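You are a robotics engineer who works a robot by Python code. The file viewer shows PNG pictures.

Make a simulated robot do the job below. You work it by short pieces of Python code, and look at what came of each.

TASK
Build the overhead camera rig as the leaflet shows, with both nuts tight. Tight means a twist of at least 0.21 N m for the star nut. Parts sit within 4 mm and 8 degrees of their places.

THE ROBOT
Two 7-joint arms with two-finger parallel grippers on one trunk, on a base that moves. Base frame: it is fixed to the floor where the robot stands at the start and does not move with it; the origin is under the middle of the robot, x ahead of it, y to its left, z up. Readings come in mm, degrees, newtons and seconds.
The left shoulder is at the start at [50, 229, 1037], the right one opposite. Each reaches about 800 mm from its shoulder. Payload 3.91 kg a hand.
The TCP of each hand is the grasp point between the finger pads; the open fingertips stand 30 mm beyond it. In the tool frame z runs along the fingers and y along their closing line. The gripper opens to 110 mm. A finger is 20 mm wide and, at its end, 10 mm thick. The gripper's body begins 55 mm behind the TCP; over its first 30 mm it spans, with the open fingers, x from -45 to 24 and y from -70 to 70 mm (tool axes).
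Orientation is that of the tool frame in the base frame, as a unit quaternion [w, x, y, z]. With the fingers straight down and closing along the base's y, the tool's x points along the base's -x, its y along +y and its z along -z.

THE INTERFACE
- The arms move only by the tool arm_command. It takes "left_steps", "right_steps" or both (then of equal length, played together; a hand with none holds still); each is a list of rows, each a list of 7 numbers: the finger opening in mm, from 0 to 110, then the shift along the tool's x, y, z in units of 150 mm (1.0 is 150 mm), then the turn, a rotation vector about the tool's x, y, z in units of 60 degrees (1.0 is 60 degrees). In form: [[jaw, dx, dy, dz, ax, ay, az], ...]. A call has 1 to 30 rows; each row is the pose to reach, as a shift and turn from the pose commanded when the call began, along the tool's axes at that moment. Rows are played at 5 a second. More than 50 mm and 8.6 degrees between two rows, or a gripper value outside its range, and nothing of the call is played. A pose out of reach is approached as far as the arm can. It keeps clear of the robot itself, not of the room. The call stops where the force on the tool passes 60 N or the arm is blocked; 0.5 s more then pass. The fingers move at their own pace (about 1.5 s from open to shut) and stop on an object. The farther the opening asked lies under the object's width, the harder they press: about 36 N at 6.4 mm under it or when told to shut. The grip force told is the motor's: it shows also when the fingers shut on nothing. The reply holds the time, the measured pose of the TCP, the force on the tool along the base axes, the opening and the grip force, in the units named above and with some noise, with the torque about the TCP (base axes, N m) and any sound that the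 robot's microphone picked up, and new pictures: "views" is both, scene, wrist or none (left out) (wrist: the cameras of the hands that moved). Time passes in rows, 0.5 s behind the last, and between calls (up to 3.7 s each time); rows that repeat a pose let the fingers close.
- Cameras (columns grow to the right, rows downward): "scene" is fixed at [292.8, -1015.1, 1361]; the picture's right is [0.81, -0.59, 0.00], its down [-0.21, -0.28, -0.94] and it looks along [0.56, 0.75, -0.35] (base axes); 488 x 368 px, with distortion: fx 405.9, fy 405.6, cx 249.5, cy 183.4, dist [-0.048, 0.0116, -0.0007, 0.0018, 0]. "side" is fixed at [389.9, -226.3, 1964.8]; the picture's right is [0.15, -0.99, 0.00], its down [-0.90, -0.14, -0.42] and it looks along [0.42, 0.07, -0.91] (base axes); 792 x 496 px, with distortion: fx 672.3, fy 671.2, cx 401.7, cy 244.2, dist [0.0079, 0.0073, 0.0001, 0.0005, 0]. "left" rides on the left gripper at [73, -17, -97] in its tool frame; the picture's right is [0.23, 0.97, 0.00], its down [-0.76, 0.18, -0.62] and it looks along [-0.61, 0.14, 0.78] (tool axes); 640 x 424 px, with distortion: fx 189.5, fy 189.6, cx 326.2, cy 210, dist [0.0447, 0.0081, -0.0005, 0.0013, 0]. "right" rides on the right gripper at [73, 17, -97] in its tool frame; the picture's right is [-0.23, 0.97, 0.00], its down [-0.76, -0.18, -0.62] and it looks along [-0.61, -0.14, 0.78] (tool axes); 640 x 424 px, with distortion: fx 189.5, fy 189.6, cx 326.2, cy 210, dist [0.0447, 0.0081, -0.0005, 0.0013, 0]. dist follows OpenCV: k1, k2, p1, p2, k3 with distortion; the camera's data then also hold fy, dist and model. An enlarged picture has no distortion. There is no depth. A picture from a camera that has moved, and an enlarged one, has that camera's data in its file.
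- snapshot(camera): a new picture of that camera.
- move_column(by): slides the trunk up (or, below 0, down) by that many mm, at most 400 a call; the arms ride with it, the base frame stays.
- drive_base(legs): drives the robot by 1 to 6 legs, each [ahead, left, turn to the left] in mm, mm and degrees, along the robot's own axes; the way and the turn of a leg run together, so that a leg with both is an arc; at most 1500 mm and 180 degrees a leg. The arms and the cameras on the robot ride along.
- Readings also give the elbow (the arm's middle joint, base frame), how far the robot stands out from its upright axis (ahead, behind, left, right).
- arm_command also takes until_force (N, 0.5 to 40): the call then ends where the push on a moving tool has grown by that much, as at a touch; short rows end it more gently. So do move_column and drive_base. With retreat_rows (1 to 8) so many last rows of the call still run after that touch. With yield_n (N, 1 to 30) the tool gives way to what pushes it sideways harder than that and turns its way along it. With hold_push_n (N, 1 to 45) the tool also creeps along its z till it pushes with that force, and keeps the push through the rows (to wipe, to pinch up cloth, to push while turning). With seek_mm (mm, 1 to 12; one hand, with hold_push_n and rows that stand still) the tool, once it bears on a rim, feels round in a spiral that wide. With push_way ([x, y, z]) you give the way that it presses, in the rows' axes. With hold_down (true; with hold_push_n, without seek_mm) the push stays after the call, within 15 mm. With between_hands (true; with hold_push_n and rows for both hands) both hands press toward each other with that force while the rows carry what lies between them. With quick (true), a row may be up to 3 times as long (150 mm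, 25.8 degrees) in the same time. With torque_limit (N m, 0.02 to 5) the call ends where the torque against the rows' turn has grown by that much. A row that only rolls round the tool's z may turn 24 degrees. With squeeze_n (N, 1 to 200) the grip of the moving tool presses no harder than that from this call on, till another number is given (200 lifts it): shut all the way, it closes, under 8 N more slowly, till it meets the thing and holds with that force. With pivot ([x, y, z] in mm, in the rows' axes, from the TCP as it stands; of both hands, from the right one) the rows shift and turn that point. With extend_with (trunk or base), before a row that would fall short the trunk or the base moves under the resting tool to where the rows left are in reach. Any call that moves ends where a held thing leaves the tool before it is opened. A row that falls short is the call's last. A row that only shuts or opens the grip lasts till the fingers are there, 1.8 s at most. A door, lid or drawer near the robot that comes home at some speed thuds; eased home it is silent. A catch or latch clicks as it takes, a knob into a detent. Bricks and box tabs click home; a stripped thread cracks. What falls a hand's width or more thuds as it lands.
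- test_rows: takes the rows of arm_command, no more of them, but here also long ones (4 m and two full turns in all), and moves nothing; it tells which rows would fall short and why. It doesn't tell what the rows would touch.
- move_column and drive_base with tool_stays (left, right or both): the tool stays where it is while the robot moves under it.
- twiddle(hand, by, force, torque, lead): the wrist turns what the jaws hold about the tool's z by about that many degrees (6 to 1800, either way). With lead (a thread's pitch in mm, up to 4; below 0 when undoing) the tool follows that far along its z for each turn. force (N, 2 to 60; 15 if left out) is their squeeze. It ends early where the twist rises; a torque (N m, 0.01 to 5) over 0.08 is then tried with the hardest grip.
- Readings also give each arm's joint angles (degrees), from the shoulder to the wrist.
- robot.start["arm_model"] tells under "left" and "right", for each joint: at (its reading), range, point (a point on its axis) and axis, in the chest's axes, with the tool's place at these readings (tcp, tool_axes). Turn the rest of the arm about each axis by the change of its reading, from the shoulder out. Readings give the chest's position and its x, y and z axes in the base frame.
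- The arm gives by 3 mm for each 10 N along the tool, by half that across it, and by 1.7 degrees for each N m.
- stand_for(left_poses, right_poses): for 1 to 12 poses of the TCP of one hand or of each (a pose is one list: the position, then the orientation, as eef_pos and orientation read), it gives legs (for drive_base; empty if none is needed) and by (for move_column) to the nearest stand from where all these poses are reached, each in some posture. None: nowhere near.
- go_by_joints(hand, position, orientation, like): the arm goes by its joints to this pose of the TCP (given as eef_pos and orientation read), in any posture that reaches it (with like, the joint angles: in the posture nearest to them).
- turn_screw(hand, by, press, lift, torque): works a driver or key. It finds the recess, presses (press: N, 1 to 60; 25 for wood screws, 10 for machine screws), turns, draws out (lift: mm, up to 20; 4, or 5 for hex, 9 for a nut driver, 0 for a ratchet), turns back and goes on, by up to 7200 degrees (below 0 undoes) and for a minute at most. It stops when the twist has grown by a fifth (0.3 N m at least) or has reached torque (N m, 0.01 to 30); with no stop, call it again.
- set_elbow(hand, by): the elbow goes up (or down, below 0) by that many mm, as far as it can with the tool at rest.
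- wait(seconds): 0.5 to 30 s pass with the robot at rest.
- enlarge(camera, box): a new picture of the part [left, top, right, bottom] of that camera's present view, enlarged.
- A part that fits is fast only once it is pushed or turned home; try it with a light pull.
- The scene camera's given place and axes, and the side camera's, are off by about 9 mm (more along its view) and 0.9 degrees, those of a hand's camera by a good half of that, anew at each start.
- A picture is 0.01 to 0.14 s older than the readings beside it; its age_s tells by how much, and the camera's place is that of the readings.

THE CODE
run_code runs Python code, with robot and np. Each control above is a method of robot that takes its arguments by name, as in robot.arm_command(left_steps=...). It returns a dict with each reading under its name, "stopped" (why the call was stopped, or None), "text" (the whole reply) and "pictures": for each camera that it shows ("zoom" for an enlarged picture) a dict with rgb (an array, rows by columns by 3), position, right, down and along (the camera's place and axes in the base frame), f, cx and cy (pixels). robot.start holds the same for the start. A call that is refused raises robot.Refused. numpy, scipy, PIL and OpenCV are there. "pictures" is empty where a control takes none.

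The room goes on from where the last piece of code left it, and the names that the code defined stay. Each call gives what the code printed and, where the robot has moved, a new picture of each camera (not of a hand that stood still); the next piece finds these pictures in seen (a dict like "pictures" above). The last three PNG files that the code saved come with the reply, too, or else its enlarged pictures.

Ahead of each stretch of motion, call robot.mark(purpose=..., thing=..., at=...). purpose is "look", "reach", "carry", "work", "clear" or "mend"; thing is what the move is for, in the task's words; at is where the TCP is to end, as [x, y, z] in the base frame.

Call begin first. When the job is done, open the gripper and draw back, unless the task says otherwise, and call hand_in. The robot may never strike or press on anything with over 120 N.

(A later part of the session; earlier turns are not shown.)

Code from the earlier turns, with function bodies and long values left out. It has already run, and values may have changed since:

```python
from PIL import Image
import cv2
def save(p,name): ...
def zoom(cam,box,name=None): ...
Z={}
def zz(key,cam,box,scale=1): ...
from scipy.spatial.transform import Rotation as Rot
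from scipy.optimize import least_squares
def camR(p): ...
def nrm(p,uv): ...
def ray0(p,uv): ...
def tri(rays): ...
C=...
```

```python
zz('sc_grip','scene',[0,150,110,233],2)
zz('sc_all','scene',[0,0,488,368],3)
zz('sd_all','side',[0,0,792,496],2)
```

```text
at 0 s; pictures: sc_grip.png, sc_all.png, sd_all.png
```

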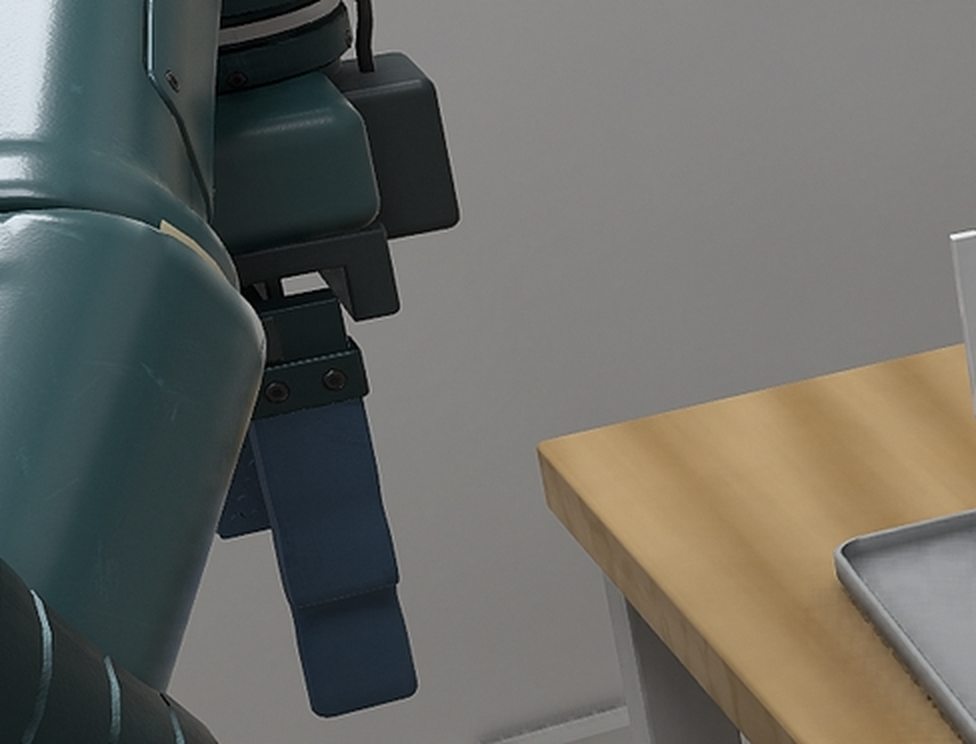

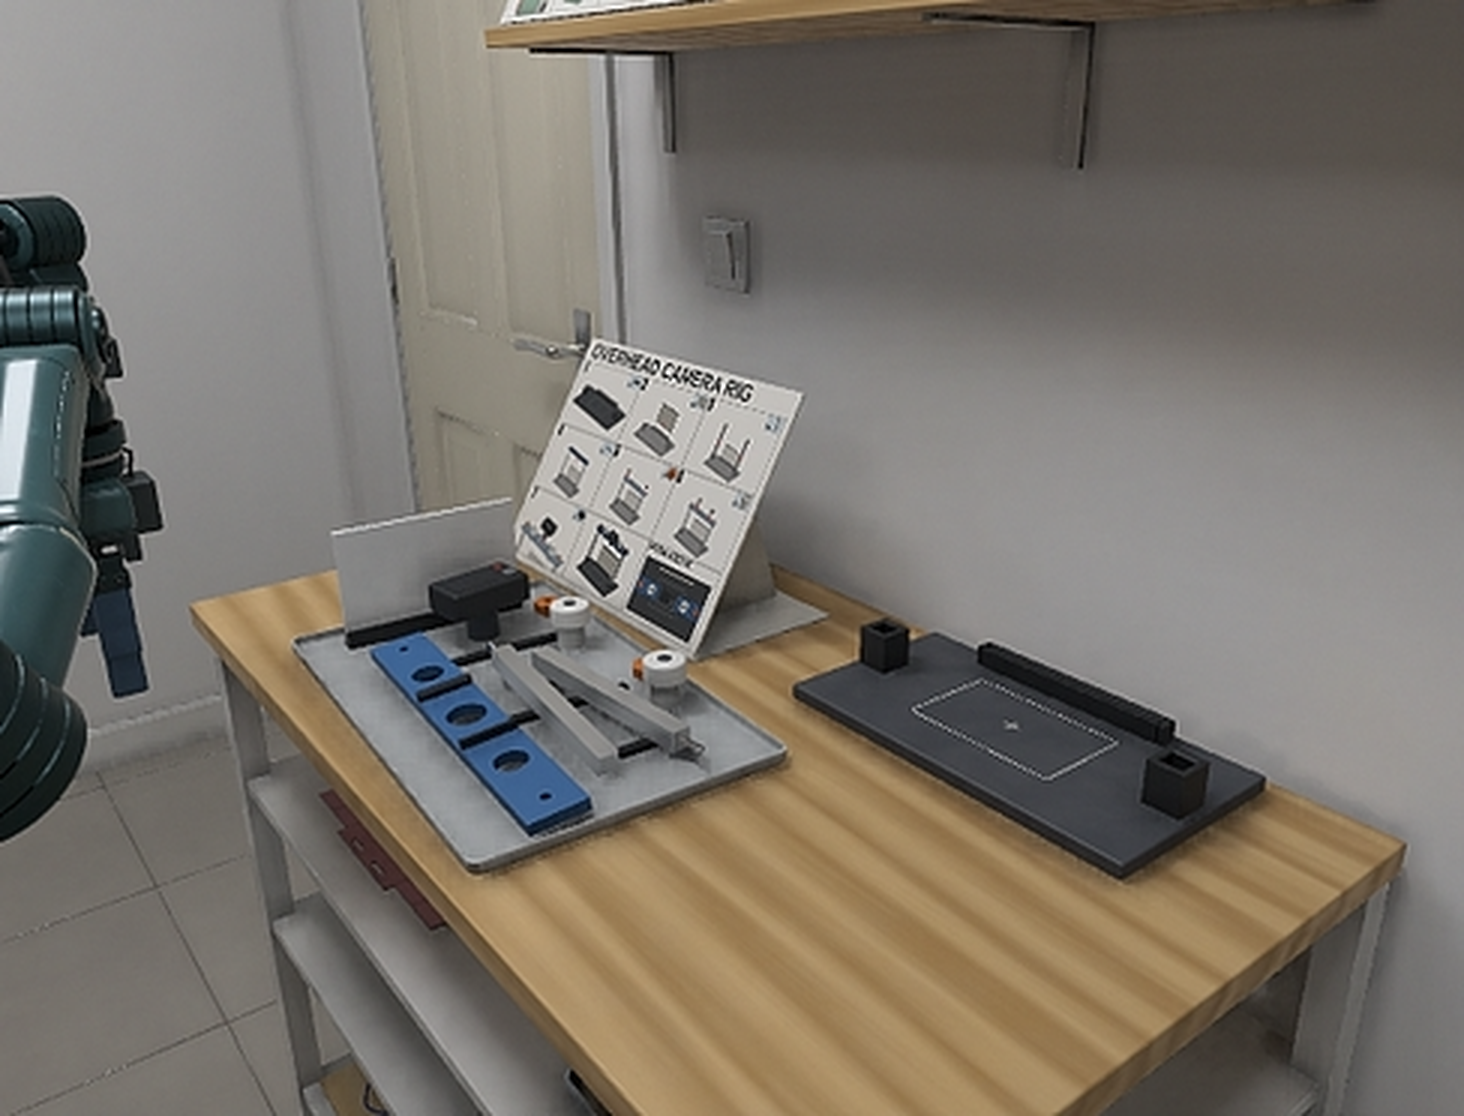

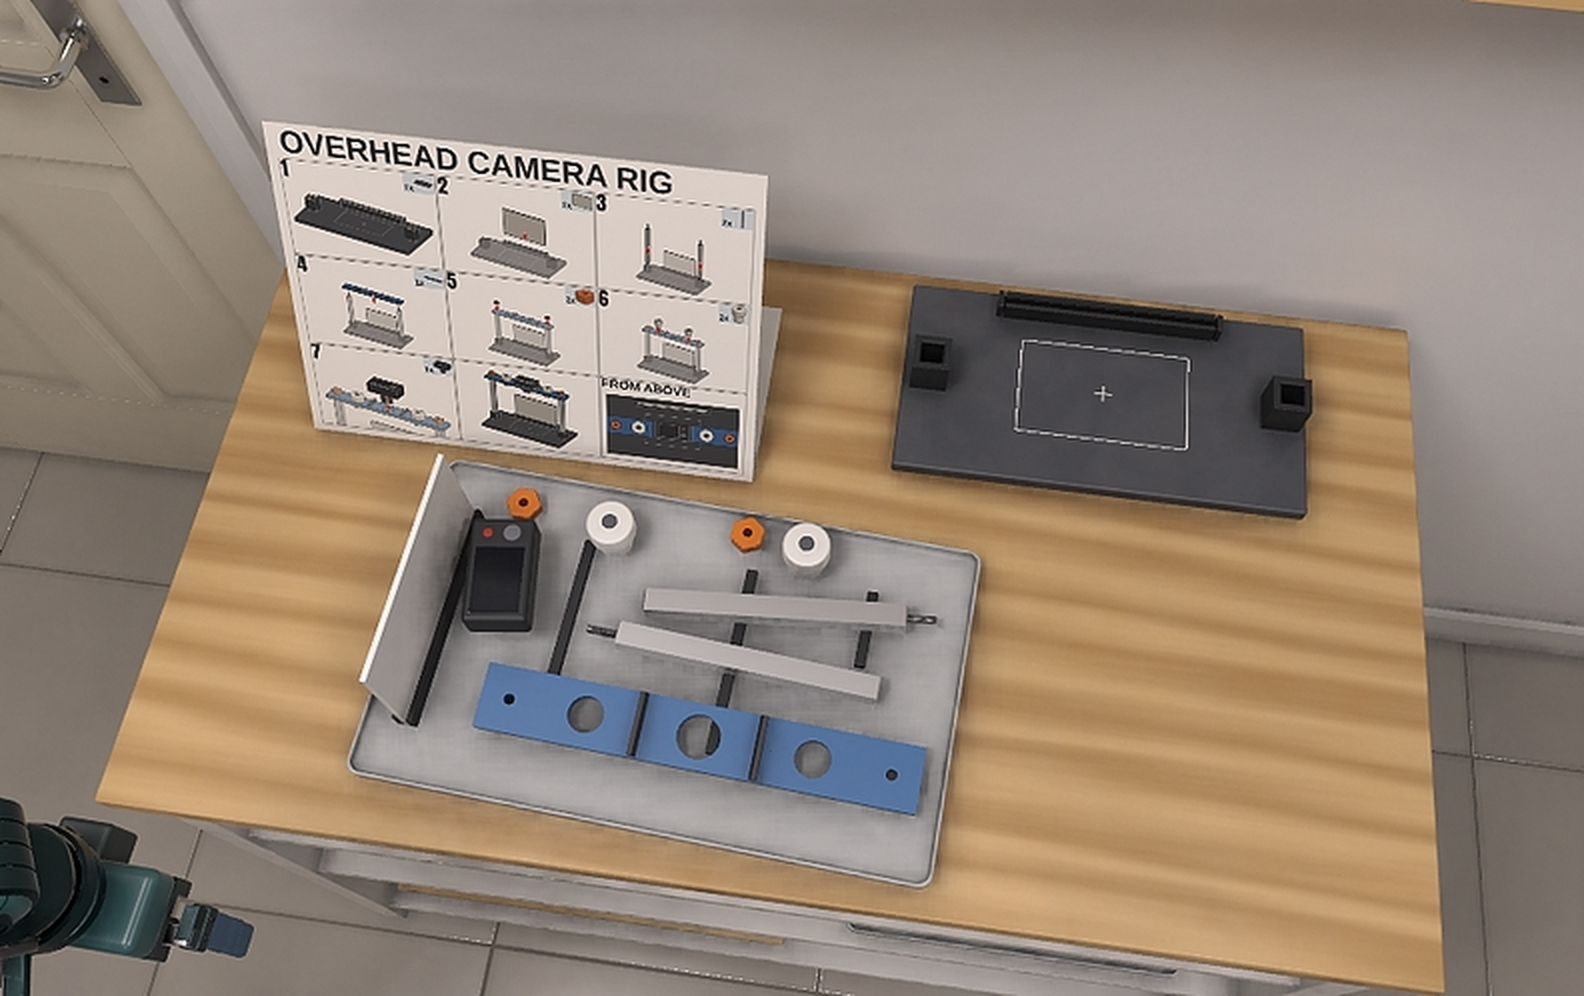

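```python
zz('r_f0','right',[150,130,560,400],2)
zz('l_f0','left',[120,120,530,390],2)
S0=robot.start
print(S0['text'])
r=robot.snapshot(camera='right'); print(r.keys(), r['text'])
```

```text
time_s: 0.0
left_eef_pos: [431.8, 212.0, 1073.4]
left_orientation: [0.001, 0.001, 1.0, 0.0]
left_ft_force: [0.1, -0.2, -0.9]
left_wrist_torque: [0.0, 0.01, 0.01]
left_finger_gap: 109.8
left_finger_force: 0.1
left_joint angles: [111.7, 43.3, -77.6, 94.3, -70.4, 115.2, -122.7]
left_elbow: [269.5, 427.9, 1127.3]
right_eef_pos: [377.8, -174.1, 1041.6]
right_orientation: [0.0, 0.001, 1.0, -0.001]
right_ft_force: [-0.6, 0.3, -0.5]
right_wrist_torque: [-0.02, 0.02, 0.0]
right_finger_gap: 109.9
right_finger_force: 0.1
right_joint angles: [102.8, 42.9, -67.8, 109.4, -69.1, 115.2, -106.9]
right_elbow: [281.5, -425.6, 1097.8]
trunk travel left (down, up): [-257.0, 246.0]
robot x, y, heading: [-0.8, -2.2, -0.0]
stands out: [479.0, 295.0, 495.0, 494.0]
chest position: [-1.4, -1.1, 1036.8]
chest axes: [[1.0, 0.0, 0.0], [0.0, 1.0, 0.0], [0.0, 0.0, 1.0]]
dict_keys(['stopped', 'text', 'taken', 'pictures']) taken
at 0 s; pictures: r_f0.png, l_f0.png
```

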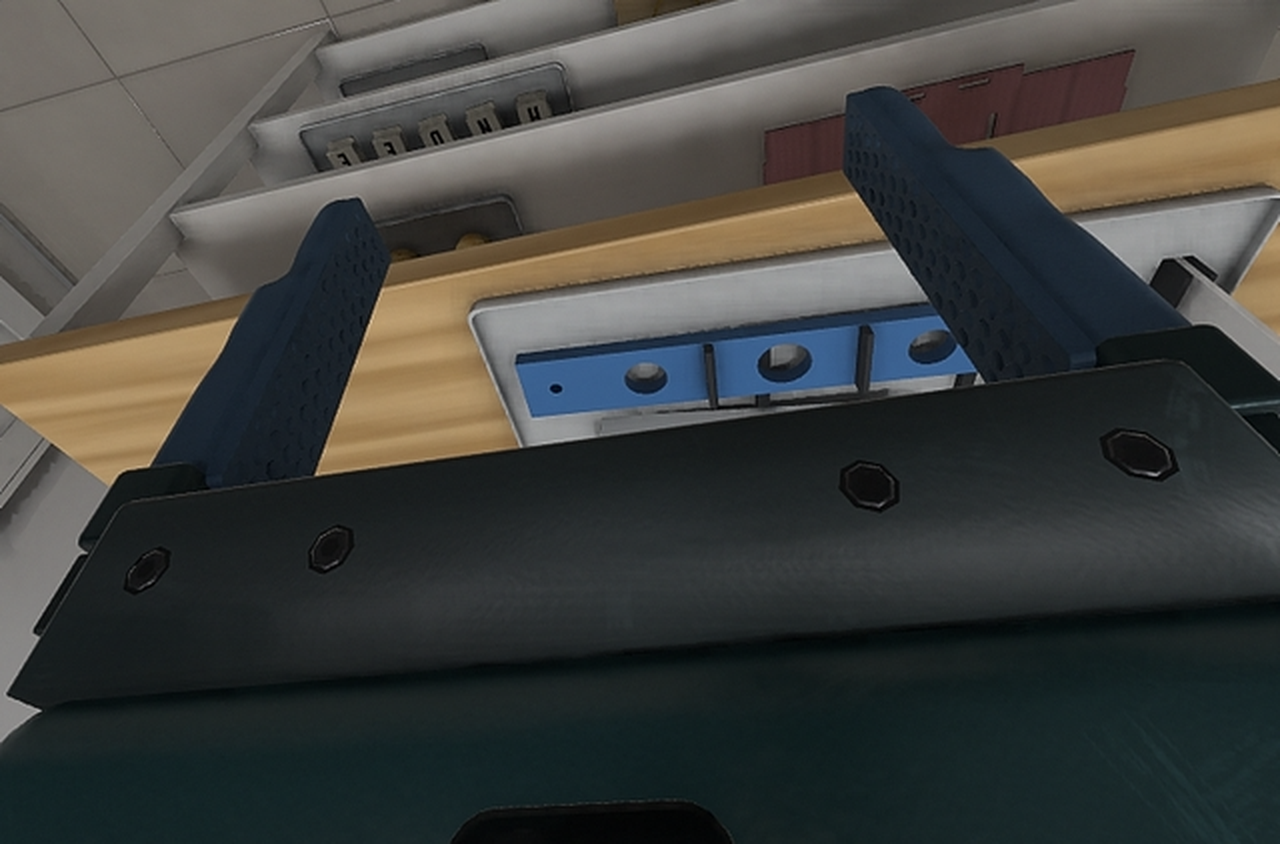

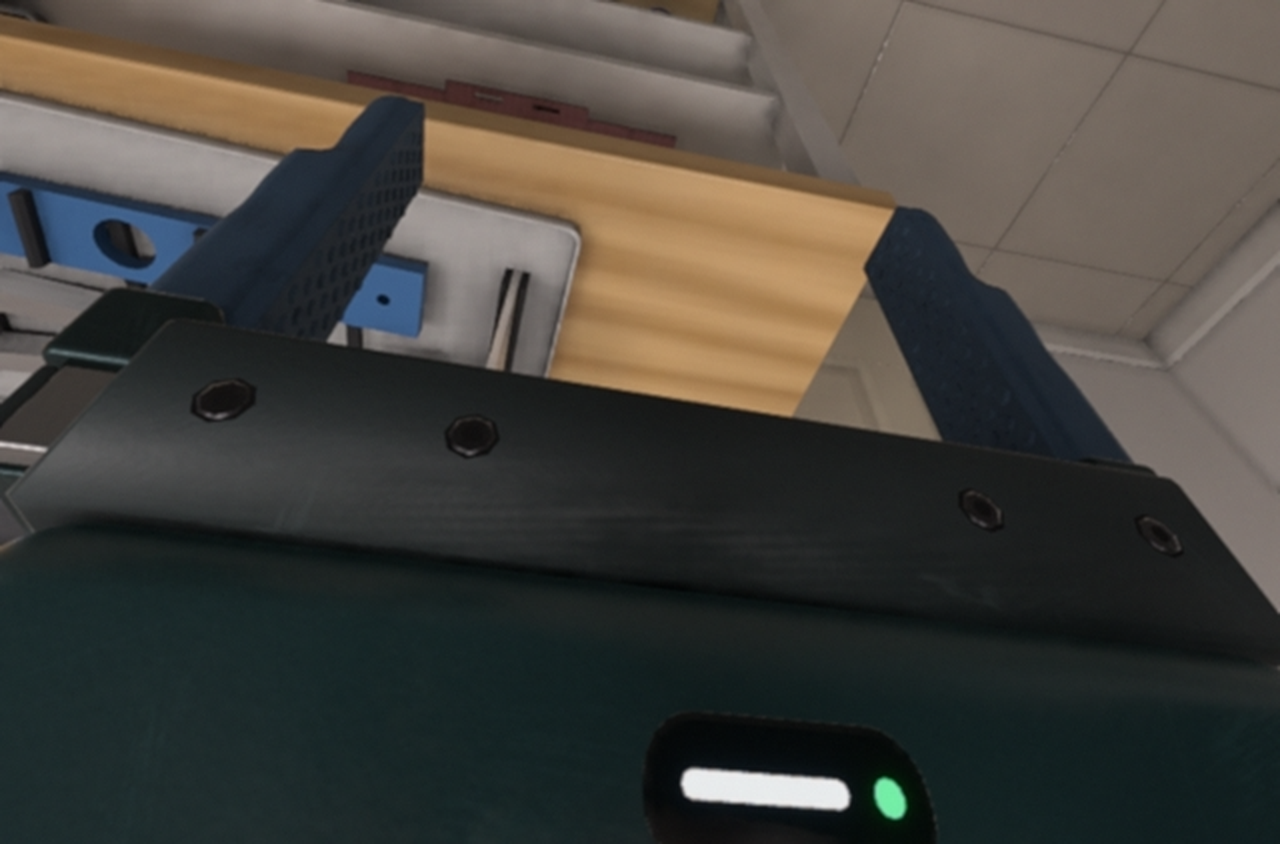

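```python
np.set_printoptions(precision=4)
for i in range(4):
    p=robot.snapshot(camera='right')['pictures']['right']; print(p['position'],p['right'],p['down'],p['along'])
for k in ['r_f0','r_beam','l_f0','l_beam']:
    p=Z[k]; print(k,p['position'],p['right'],p['down'],p['along'])
np.set_printoptions(precision=1)
r=robot.test_rows(right_steps=[[110,0,0,0,0,0,0]]); print(r)
print([m for m in dir(robot) if not m.startswith('_')])
```

```text
[ 305.8 -157.8 1140.6] [ 0.228   0.9737 -0.    ] [ 0.7607 -0.178   0.6242] [ 0.6077 -0.1423 -0.7812]
[ 305.8 -157.8 1140.6] [ 0.228   0.9737 -0.    ] [ 0.7607 -0.178   0.6242] [ 0.6077 -0.1423 -0.7812]
[ 305.8 -157.8 1140.6] [ 0.228   0.9737 -0.    ] [ 0.7607 -0.178   0.6242] [ 0.6077 -0.1423 -0.7812]
[ 305.8 -157.8 1140.6] [ 0.228   0.9737 -0.    ] [ 0.7607 -0.178   0.6242] [ 0.6077 -0.1423 -0.7812]
r_f0 [ 305.8 -157.8 1140.6] [ 0.228   0.9737 -0.    ] [ 0.7607 -0.178   0.6242] [ 0.6077 -0.1423 -0.7812]
r_beam [ 305.8 -157.8 1140.6] [ 0.228   0.9737 -0.    ] [ 0.7607 -0.178   0.6242] [ 0.6077 -0.1423 -0.7812]
l_f0 [ 359.4  195.5 1169.5] [-0.2297  0.9733  0.0002] [0.7612 0.1795 0.6232] [ 0.6065  0.1434 -0.782 ]
l_beam [ 359.4  195.5 1169.5] [-0.2297  0.9733  0.0002] [0.7612 0.1795 0.6232] [ 0.6065  0.1434 -0.782 ]
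{'stopped': None, 'text': 'every row is in reach', 'every row is in reach': '', 'pictures': {}}
['Refused', 'start']
at 0 s; pictures: scene, side
```

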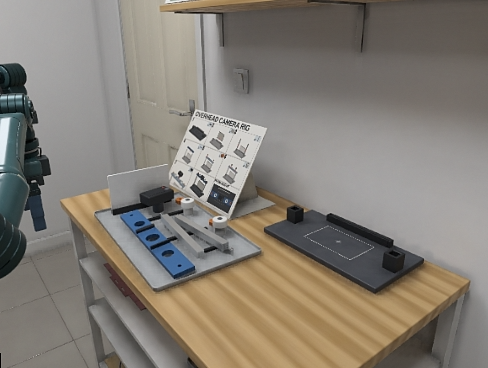

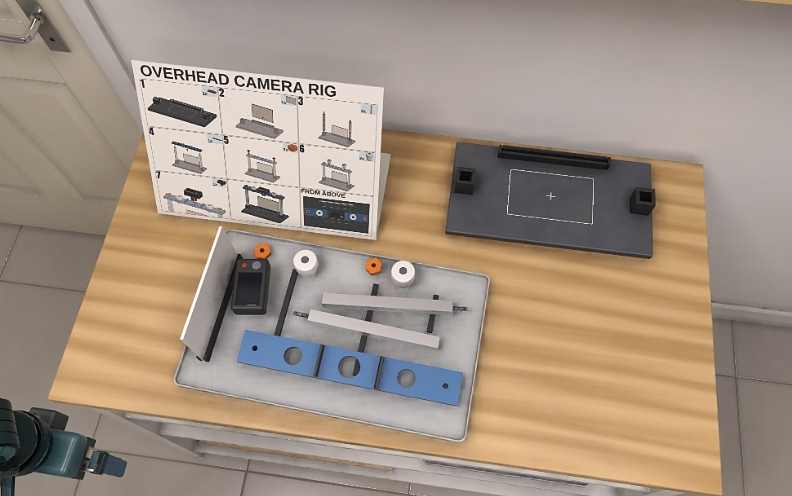

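```python
def q2R(q): return Rot.from_quat([q[1],q[2],q[3],q[0]]).as_matrix()
def R2q(R):
    q=Rot.from_matrix(R).as_quat(); return [float(q[3]),float(q[0]),float(q[1]),float(q[2])]
for k in Z:
    Z[k]['cam']={'sd':'side','sc':'scene','l':'left','r':'right'}[k.split('_')[0]]
    Z[k]['T']={'left':(np.array([431.7,211.6,1073.3]),np.diag([-1.,1,-1])),'right':(np.array([377.9,-174.5,1041.6]),np.diag([-1.,1,-1]))}
def add(name,key,u,v): C.setdefault(name,[]).append((key,u,v))
for n,u,v in [('bhR',216,332),('bhL',1075,515),('bNR',111,250),('bFR',174,380),('bNL',1143,476),('bFL',1129,574),('cross',298,828),('rNR',97,765),('rNL',405,799),('pN_NR',347,472),('pN_FR',368,509),('pF_NR',361,587),('pF_FR',381,616)]: add(n,'l_beam',u,v)
for n,u,v in [('bhR',252,505),('bNR',163,452),('bFR',199,569),('pN_NR',352,586)]: add(n,'r_beam',u,v)
add('leafTL','sd_all',262,121);add('leafTL','sc_all',593,337)
add('leafTR','sd_all',767,177);add('leafTR','sc_all',802,393)
add('tabFR','sd_all',1408,331);add('tabFR','sc_all',1407,845)
add('tabNL','sd_all',96,801);add('tabNL','sc_grip',538,446)
# tool-fixed known points: (key,hand,xyz,u,v,sigma_mm)
TP=[('sd_grip','left',[0,-64,29.5],636,360,1.2),('sc_grip','right',[0,-64,29.5],367,708,1.2),
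('r_f0','right',[9.5,-55,29.5],359,198,.7),('r_f0','right',[-9.5,-55,29],390,258,.7),('r_f0','right',[9.5,55,29.5],847,95,.7),('r_f0','right',[-9.5,55,29],844,172,.7),
('l_f0','left',[9.5,-55,29.5],423,104,.7),('l_f0','left',[-9.5,-55,29],422,184,.7),('l_f0','left',[9.5,55,29.5],896,207,.7),('l_f0','left',[-9.5,55,29],864,268,.7)]
SCR=[('r_f0','right',[(147,570),(331,549),(869,486),(1139,454)]),('l_f0','left',[(224,400),(472,436),(981,510),(1159,535)])]
CAMS=['side','scene','left','right']
CAL={c:np.zeros(6) for c in CAMS}
def pose(p,cal=None):
    c=(cal or CAL)[p['cam']]
    if '_R' not in p:
        U,_,Vt=np.linalg.svd(camR(p)); p['_R']=U@Vt
    R=p['_R']
    return np.array(p['position'])+R@c[:3]+p.get('dp',0), R@Rot.from_rotvec(np.radians(c[3:])).as_matrix()
def ray(p,uv):
    if isinstance(p,str): p=Z[p]
    o,R=pose(p); n=nrm(p,uv); d=R@np.array([n[0],n[1],1]); return o,d/np.linalg.norm(d)
def proj(p,X):
    if isinstance(p,str): p=Z[p]
    o,R=pose(p); x=(np.atleast_2d(X)-o)@R; s=p.get('scale',1)
    if 'dist' in p:
        K=np.array([[p['f'],0,p['cx']],[0,p['fy'],p['cy']],[0,0,1.]])
        uv=cv2.projectPoints(x,np.zeros(3),np.zeros(3),K,np.array(p['dist'],float))[0][:,0]
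    else: uv=np.c_[x[:,0]/x[:,2]*p['f']+p['cx'],x[:,1]/x[:,2]*p['f']+p['cy']]
    return (uv+.5)*s-.5
def onz(p,uv,z):
    o,d=ray(p,uv); return o+d*(z-o[2])/d[2]
LEVEL=[['cross','rFL','rNL','rNR','rFR','sL_bNL','sL_bNR','sR_bNL','sR_bNR'],['sL_FL','sL_FR','sL_NL','sL_NR','sR_FL','sR_FR','sR_NL','sR_NR'],['lampL','lampR'],['panF','panN'],['pF_FL','pF_NL','pF_FR','pF_NR'],['tabFR','tabNL'],['red','grey']]
VERT=[('sL_NL','sL_bNL'),('sL_NR','sL_bNR'),('sR_NL','sR_bNL'),('sR_NR','sR_bNR')]
FIX=[]
W={}
def BA(verbose=True):
    names=list(C); 
    X0=[tri([ray(a,(u,v)) for a,u,v in C[n]])[0] for n in names]
    keys=sorted({a for n in names for a,_,_ in C[n]}|{t[0] for t in TP}|{t[0] for t in SCR})
    N={ (a,u,v):nrm(Z[a],(u,v)) for n in names for a,u,v in C[n]}
    x0=np.r_[np.concatenate([CAL[c] for c in CAMS]),[24,30,55,-60],np.ravel(X0)]
    def res(x,lab=None):
        cal={c:x[6*i:6*i+6] for i,c in enumerate(CAMS)}; sx,y1,y2,sz=x[24:28]; P=dict(zip(names,x[28:].reshape(-1,3)))
        ps={k:pose(Z[k],cal) for k in keys}; out=[]
        def ob(k,X,n,sig,l):
            o,R=ps[k]; c=(X-o)@R; e=(c[:2]/c[2]-n)*c[2]
            s=np.hypot(sig,0.7*c[2]/Z[k]['f']); out.extend(e/s)
            if lab is not None: lab.append((l,k,e,s))
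        for n in names:
            for a,u,v in C[n]: ob(a,P[n],N[(a,u,v)],0.5 if Z[a]['cam'] in('left','right') else 0.15,n)
        for k,h,xyz,u,v,s in TP:
            t,R=Z[k]['T'][h]; ob(k,t+R@np.array(xyz),nrm(Z[k],(u,v)),s,'tip')
        for k,h,uvs in SCR:
            t,R=Z[k]['T'][h]
            for y,uv in zip([-y2,-y1,y1,y2],uvs): ob(k,t+R@np.array([sx,y,sz]),nrm(Z[k],uv),0.7,'scr')
        for g in LEVEL:
            z=np.array([P[n][2] for n in g]); out.extend((z-z.mean())/0.2)
        for a,b in VERT: out.extend((P[a]-P[b])[:2]/0.2)
        for f in FIX: out.extend(np.atleast_1d(f(P)))
        for c in CAMS:
            s=np.array([5,5,8,.5,.5,.5])*(1 if c in('side','scene') else .55); out.extend(cal[c]/s)
        return np.array(out)
    r=least_squares(res,x0,loss='soft_l1',f_scale=2)
    for i,c in enumerate(CAMS): CAL[c]=r.x[6*i:6*i+6].copy()
    W.update(dict(zip(names,r.x[28:].reshape(-1,3))))
    lab=[];res(r.x,lab)
    cov=np.linalg.inv(r.jac.T@r.jac); sd=np.sqrt(np.diag(cov))
    if verbose:
        for c in CAMS: print(c,np.round(CAL[c],2).tolist())
        print('screws',r.x[24:28],'cost',r.cost,len(r.fun),'sd cross',sd[28:31])
        for l,k,e,s in lab:
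            if np.linalg.norm(e)/s>2: print('res',l,k,e)
BA()
for k in W: print(k,W[k])
```

```text
side [-1.58, 3.69, 7.19, -0.04, -0.23, -0.04]
scene [0.28, 1.74, -7.1, -0.18, 0.43, 0.56]
left [-4.19, 2.38, 0.48, 0.33, -0.26, -0.05]
right [-7.06, -5.95, 4.38, -0.16, -0.08, 0.05]
screws [ 23.9  24.5  44.7 -63.7] cost 58.53976744685372 299 sd cross [2.8 2.  1.8]
res sR_FL sc_base [-0.8 -1.8]
res sR_NR sc_base [0.6 1.2]
res pN_NR sc_tr [-0.4  0.9]
res pN_NR r_beam [0.1 8.9]
cross [1043.3 -403.1  837.1]
rFL [1091.1 -322.4  837.1]
rNL [ 992.1 -324.3  837.1]
rNR [ 995.5 -483.6  837. ]
rFR [1095.  -481.5  837.1]
sL_FL [1056.5 -220.5  876.6]
sL_FR [1057.6 -255.1  876.7]
sL_NL [1022.5 -221.4  876.6]
sL_NR [1023.4 -255.9  876.7]
sR_FL [1063.9 -550.4  876.5]
sR_FR [1064.5 -584.5  876.6]
sR_NL [1029.6 -550.8  876.6]
sR_NR [1030.3 -584.9  876.7]
sL_bNL [1022.5 -221.4  837.1]
sL_bNR [1023.3 -255.9  837.1]
sR_bNL [1029.6 -550.9  837.1]
sR_bNR [1030.3 -585.   837.1]
lampL [828.7  21.7 870.8]
lampR [ 834.7 -152.7  870.9]
nutL [847.7 110.2 839.2]
red [794.  118.1 891. ]
grey [797.2  97.3 891. ]
panF [833.4 155.2 951.5]
panN [634.7 162.1 951.6]
bhL [665.   75.8 844.6]
bhR [ 653.2 -253.   838.4]
bFR [ 680.  -279.   840.6]
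bNR [ 625.  -276.9  834.4]
bFL [693.6  99.7 847.4]
bNL [638.9 102.3 841.3]
pF_FL [779.3 -19.3 850.6]
pF_NL [760.4 -21.2 850.6]
pF_FR [ 800.2 -245.9  850.7]
pF_NR [ 781.1 -247.5  850.6]
pN_FL [744.4  -4.6 856.6]
pN_NL [724.9  -4.3 856.4]
pN_FR [ 734.4 -231.6  843. ]
pN_NR [ 714.9 -231.3  842.1]
leafTL [1046.7  331.  1084.8]
leafTR [1054.8  -86.  1084.7]
tabFR [1172.2 -696.7  816.6]
tabNL [531.6 405.9 816.6]
at 0 s; pictures: none, as the robot has not moved
```

```python
_zz=zz
def zz(key,cam,box,scale=1):
    z=_zz(key,cam,box,scale); z['cam']=cam
    z['T']={h:(np.array(ST[h+'_eef_pos'],float),q2R(ST[h+'_orientation'])) for h in('left','right')}
    z['gap']={h:ST[h+'_finger_gap'] for h in('left','right')}
    return z
ST=dict(robot.start)
zz('r_top','right',[220,0,430,139],2)
zz('l_top','left',[150,0,500,232],2)
for uv in [(668,150),(672,55),(1082,168),(1090,22)]:
    o,d=ray('sc_all',uv); print('bracket',o+d*(1185-o[0])/d[0])
print('table NR',onz('sd_all',(1443,988),817),'FL',onz('sd_all',(770,258),817))
down=[0,0,1,0]
for P in [[[1040,-238,1110]+down],[[1047,-568,1110]+down],[[1040,-238,1110]+down,[1047,-568,1110]+down],[[1125,-402,960]+down],[[1040,-238,1110]+down,[1047,-568,1110]+down,[835,-152,860]+down],[[848,110,850]+down]]:
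    print(P)
    print('R',robot.stand_for(right_poses=P)['text'])
    print('L',robot.stand_for(left_poses=P)['text'])
```

```text
bracket [1185.   352.5 1309.7]
bracket [1185.   336.7 1423.4]
bracket [1185.  -314.7 1309.2]
bracket [1185.  -309.8 1427.4]
table NR [ 558.5 -707.6  817. ] FL [1159.9  -63.4  817. ]
[[1040, -238, 1110, 0, 0, 1, 0]]
R legs: None
by: None
L legs: None
by: None
[[1047, -568, 1110, 0, 0, 1, 0]]
R legs: [[675.0, -1050.0, 0.0], [0.0, 0.0, 90.0]]
by: 100.0
L legs: [[675.0, -1050.0, 0.0]]
by: 0.0
[[1040, -238, 1110, 0, 0, 1, 0], [1047, -568, 1110, 0, 0, 1, 0]]
R legs: None
by: None
L legs: None
by: None
[[1125, -402, 960, 0, 0, 1, 0]]
R legs: None
by: None
L legs: [[825.0, -1050.0, 0.0]]
by: 0.0
[[1040, -238, 1110, 0, 0, 1, 0], [1047, -568, 1110, 0, 0, 1, 0], [835, -152, 860, 0, 0, 1, 0]]
R legs: None
by: None
L legs: None
by: None
[[848, 110, 850, 0, 0, 1, 0]]
R legs: [[225.0, 150.0, 0.0], [0.0, 0.0, 30.0]]
by: 0.0
L legs: [[225.0, 0.0, 0.0], [0.0, 0.0, -30.0]]
by: 0.0
at 0 s; pictures: scene, side, r_top.png, l_top.png
```

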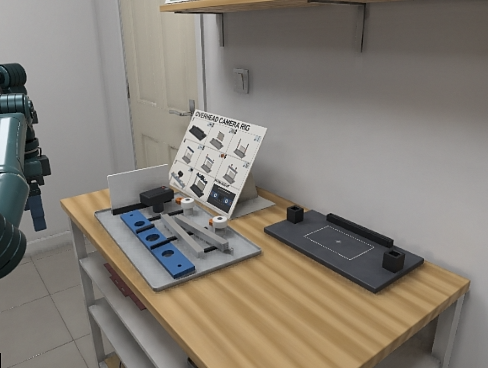

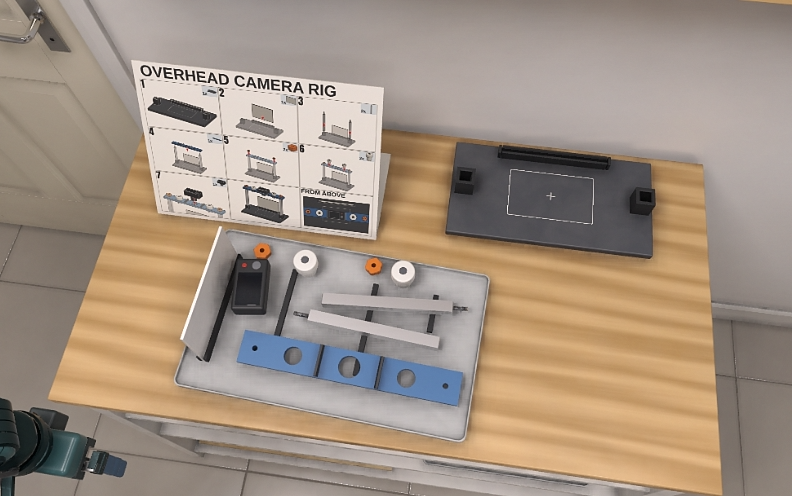

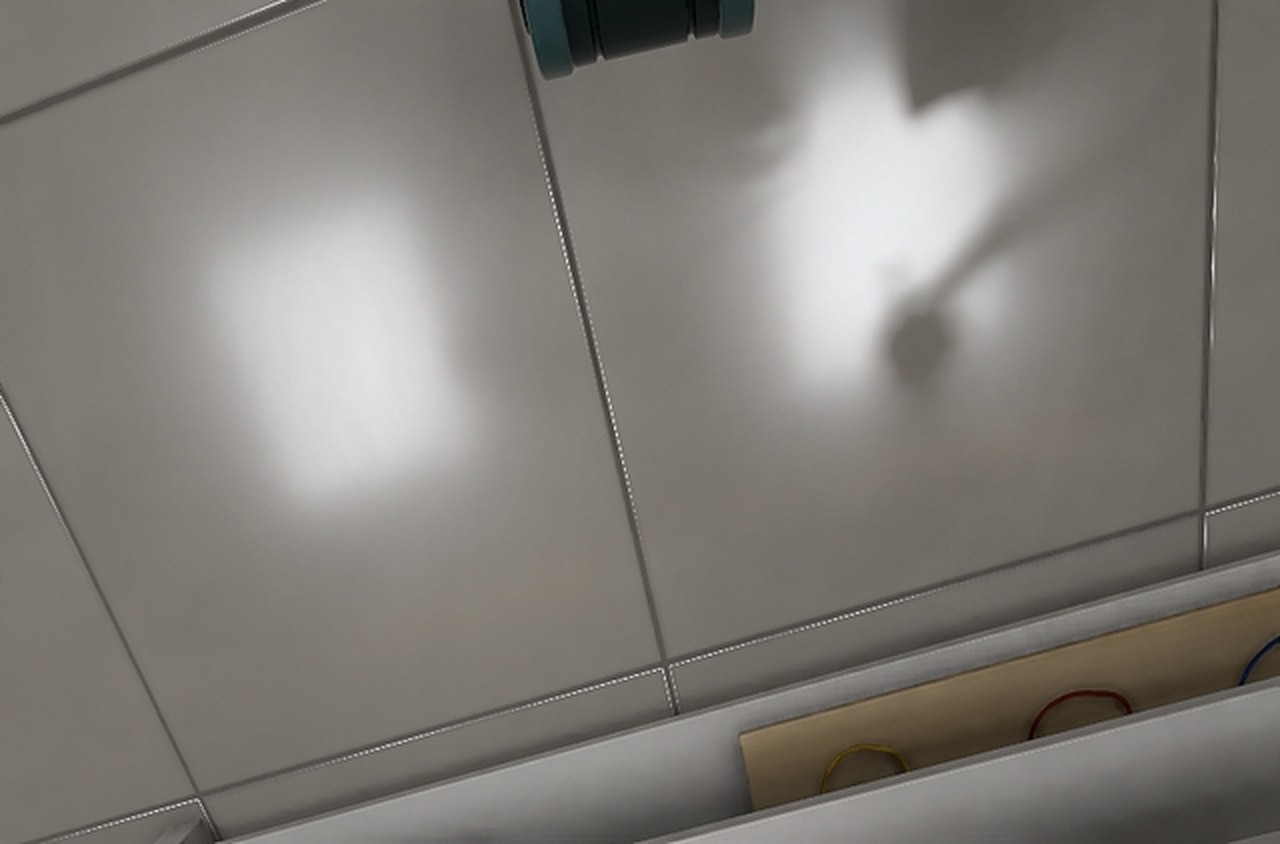

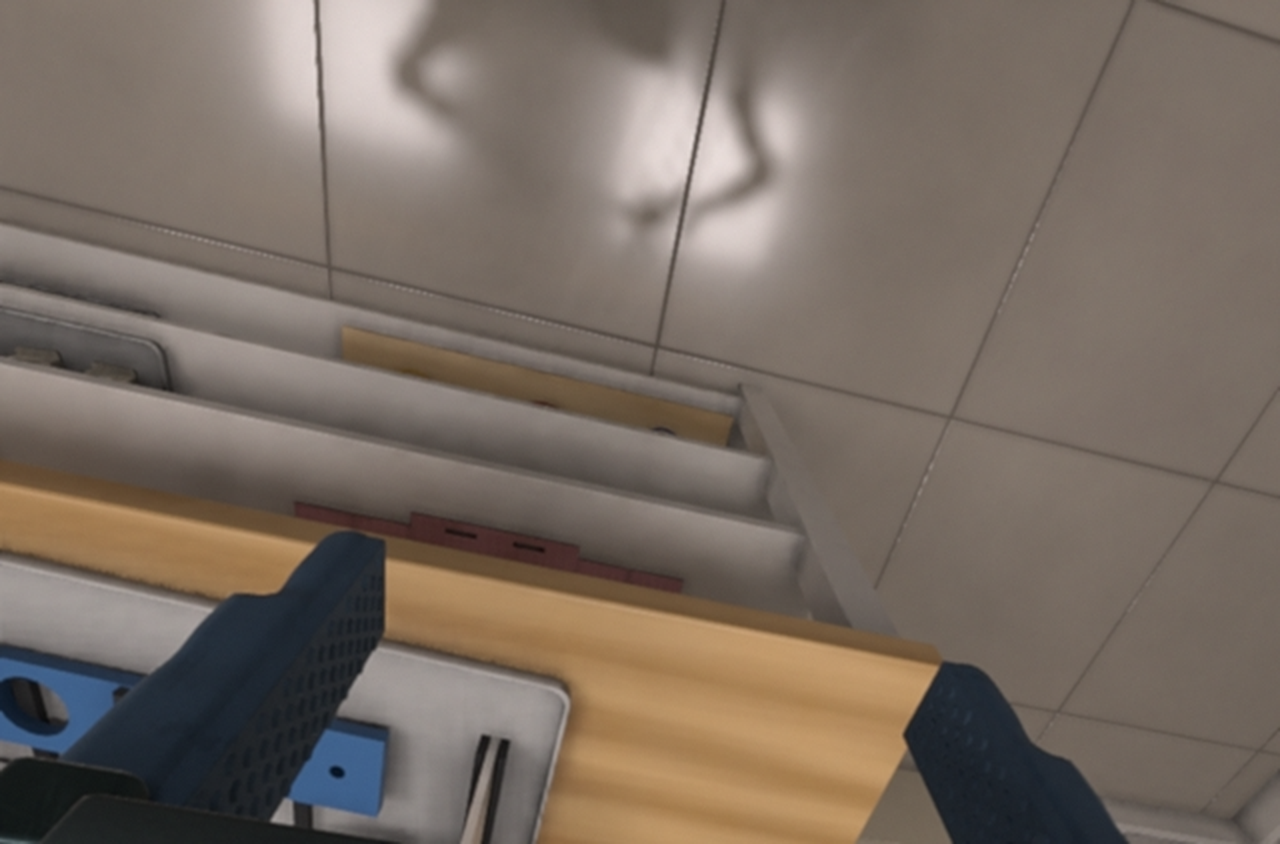

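```python
import time
for x in range(800,1130,25):
    t=time.time()
    r=robot.stand_for(left_poses=[[x,-150,1000]+down]); r2=robot.stand_for(right_poses=[[x,-229,1000]+down])
    print(x,r['legs'],r['by'],'|',r2['legs'],r2['by'],round(time.time()-t,1))
print('skirting',onz('sd_all',(1430,641),0),onz('sd_all',(1580,660),0))
print('leg foot',onz('l_top',(742,385),0),onz('l_top',(758,386),0),onz('r_f0',(328,20),0))
```

```text
800 [[225.0, -225.0, 0.0], [0.0, 0.0, -15.0]] 100.0 | [[225.0, 0.0, 0.0], [0.0, 0.0, 15.0]] 0.0 0.8
825 [[225.0, -225.0, 0.0], [0.0, 0.0, -30.0]] 0.0 | [[225.0, 0.0, 0.0], [0.0, 0.0, 30.0]] 0.0 0.8
850 [[225.0, -225.0, 0.0], [0.0, 0.0, -30.0]] 100.0 | [[225.0, -75.0, 0.0], [0.0, 0.0, 30.0]] 0.0 0.7
875 [[225.0, -75.0, 0.0], [0.0, 0.0, -60.0]] 0.0 | [[225.0, -75.0, 0.0], [0.0, 0.0, 30.0]] 100.0 0.7
900 [[225.0, -150.0, 0.0], [0.0, 0.0, -60.0]] 0.0 | [[225.0, -75.0, 0.0], [0.0, 0.0, 60.0]] 0.0 0.8
925 [[225.0, -150.0, 0.0], [0.0, 0.0, -60.0]] 100.0 | [[225.0, -75.0, 0.0], [0.0, 0.0, 60.0]] 100.0 0.8
950 [[225.0, -225.0, 0.0], [0.0, 0.0, -60.0]] 100.0 | [[225.0, -150.0, 0.0], [0.0, 0.0, 60.0]] 100.0 0.7
975 [[225.0, -150.0, 0.0], [0.0, 0.0, -60.0]] 100.0 | [[225.0, -150.0, 0.0], [0.0, 0.0, 60.0]] 100.0 0.7
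1000 [[225.0, -150.0, 0.0], [0.0, 0.0, -60.0]] 100.0 | [[225.0, -150.0, 0.0], [0.0, 0.0, 60.0]] 100.0 0.7
1025 [[225.0, -225.0, 0.0], [0.0, 0.0, -60.0]] 100.0 | [[225.0, -150.0, 0.0], [0.0, 0.0, 60.0]] 100.0 0.6
1050 None None | None None 0.6
1075 None None | None None 0.6
1100 None None | None None 0.6
1125 None None | None None 0.6
skirting [ 1181.5 -1053.5    -0. ] [ 1186.1 -1275.4     0. ]
leg foot [551.  375.5   0. ] [546.9 398.7   0. ] [ 556.5 -662.5    0. ]
at 0 s; pictures: scene, side
```

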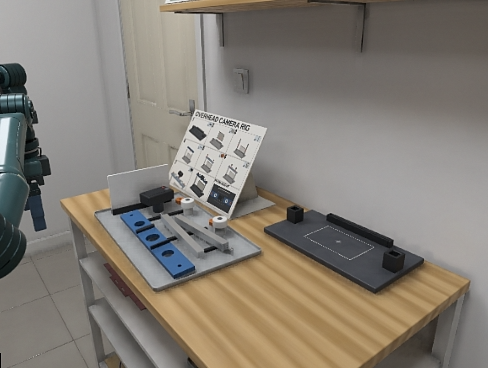

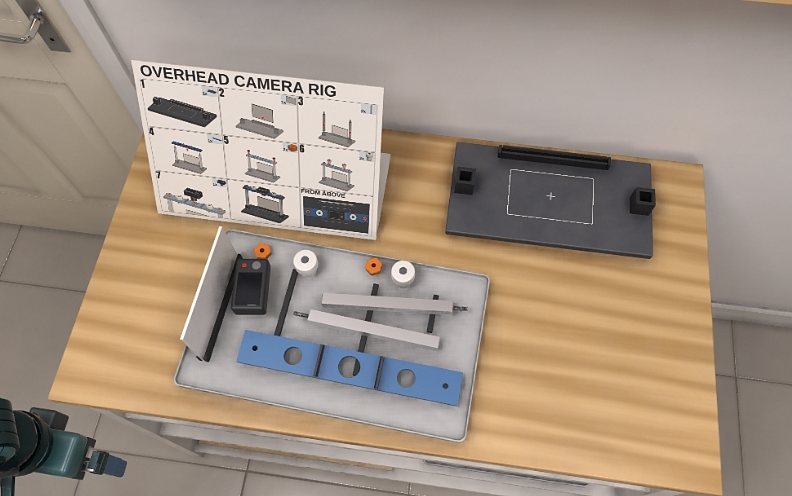

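```python
AM=robot.start['arm_model']
def fk(hand,q,full=False):
    m=AM[hand]; R=np.eye(3); t=np.zeros(3); pts=[];axs=[]
    for i in range(7):
        p=np.array(m['point'][i]); a=np.array(m['axis'][i]); a=a/np.linalg.norm(a)
        pts.append(R@p+t); axs.append(R@a)
        Ri=Rot.from_rotvec(a*np.radians(q[i]-m['at'][i])).as_matrix()
        t=t+R@(p-Ri@p); R=R@Ri
    P=R@np.array(m['tcp'])+t; RR=R@np.array(m['tool_axes']).T
    return (P,RR,np.array(pts),np.array(axs)) if full else (P,RR)
q=np.array(AM['right']['at'])
for e in [2,10,15,20,25,30,35,40,50,60]:
    q[3]=e; P,RR,pts,axs=fk('right',q,True); print(e,np.linalg.norm(pts[5]-pts[1]))
print(fk('right',np.zeros(7),True))
zz('sd_slotL','side',[490,138,570,188],2)
zz('sd_slotR','side',[550,142,630,192],2)
zz('sc_slot','scene',[320,200,400,261],2)
for k in ['sd_slotL','sd_slotR','sc_slot']:
    im=(255*(Z[k]['rgb']/255.)**0.5).astype(np.uint8); im=Image.fromarray(im); im.resize((im.width*2,im.height*2),Image.LANCZOS).save(k+'.png')
```

```text
2 610.5082150520399
10 611.0691292602306
15 609.9078843789747
20 607.5859598957337
25 604.107779352373
30 599.4799692008802
35 593.7113463098764
40 586.8129013497069
50 569.6812486971911
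60 548.2155258494392
(array([  50.2, -228.9, -799.9]), array([[-1.,  0.,  0.],
       [ 0.,  1., -0.],
       [-0., -0., -1.]]), array([[  50. , -164.6,    0. ],
       [  50. , -229. ,    0. ],
       [  50. , -229. ,  -93.1],
       [  70. , -229. , -310. ],
       [  50.1, -228.9, -405.9],
       [  50.1, -228.9, -609.9],
       [  50.1, -228.9, -664.9]]), array([[ 0., -1.,  0.],
       [-1.,  0., -0.],
       [ 0.,  0., -1.],
       [-0., -1., -0.],
       [ 0.,  0., -1.],
       [-0., -1.,  0.],
       [ 0., -0., -1.]]))
at 0 s; pictures: sd_slotL.png, sd_slotR.png, sc_slot.png
```

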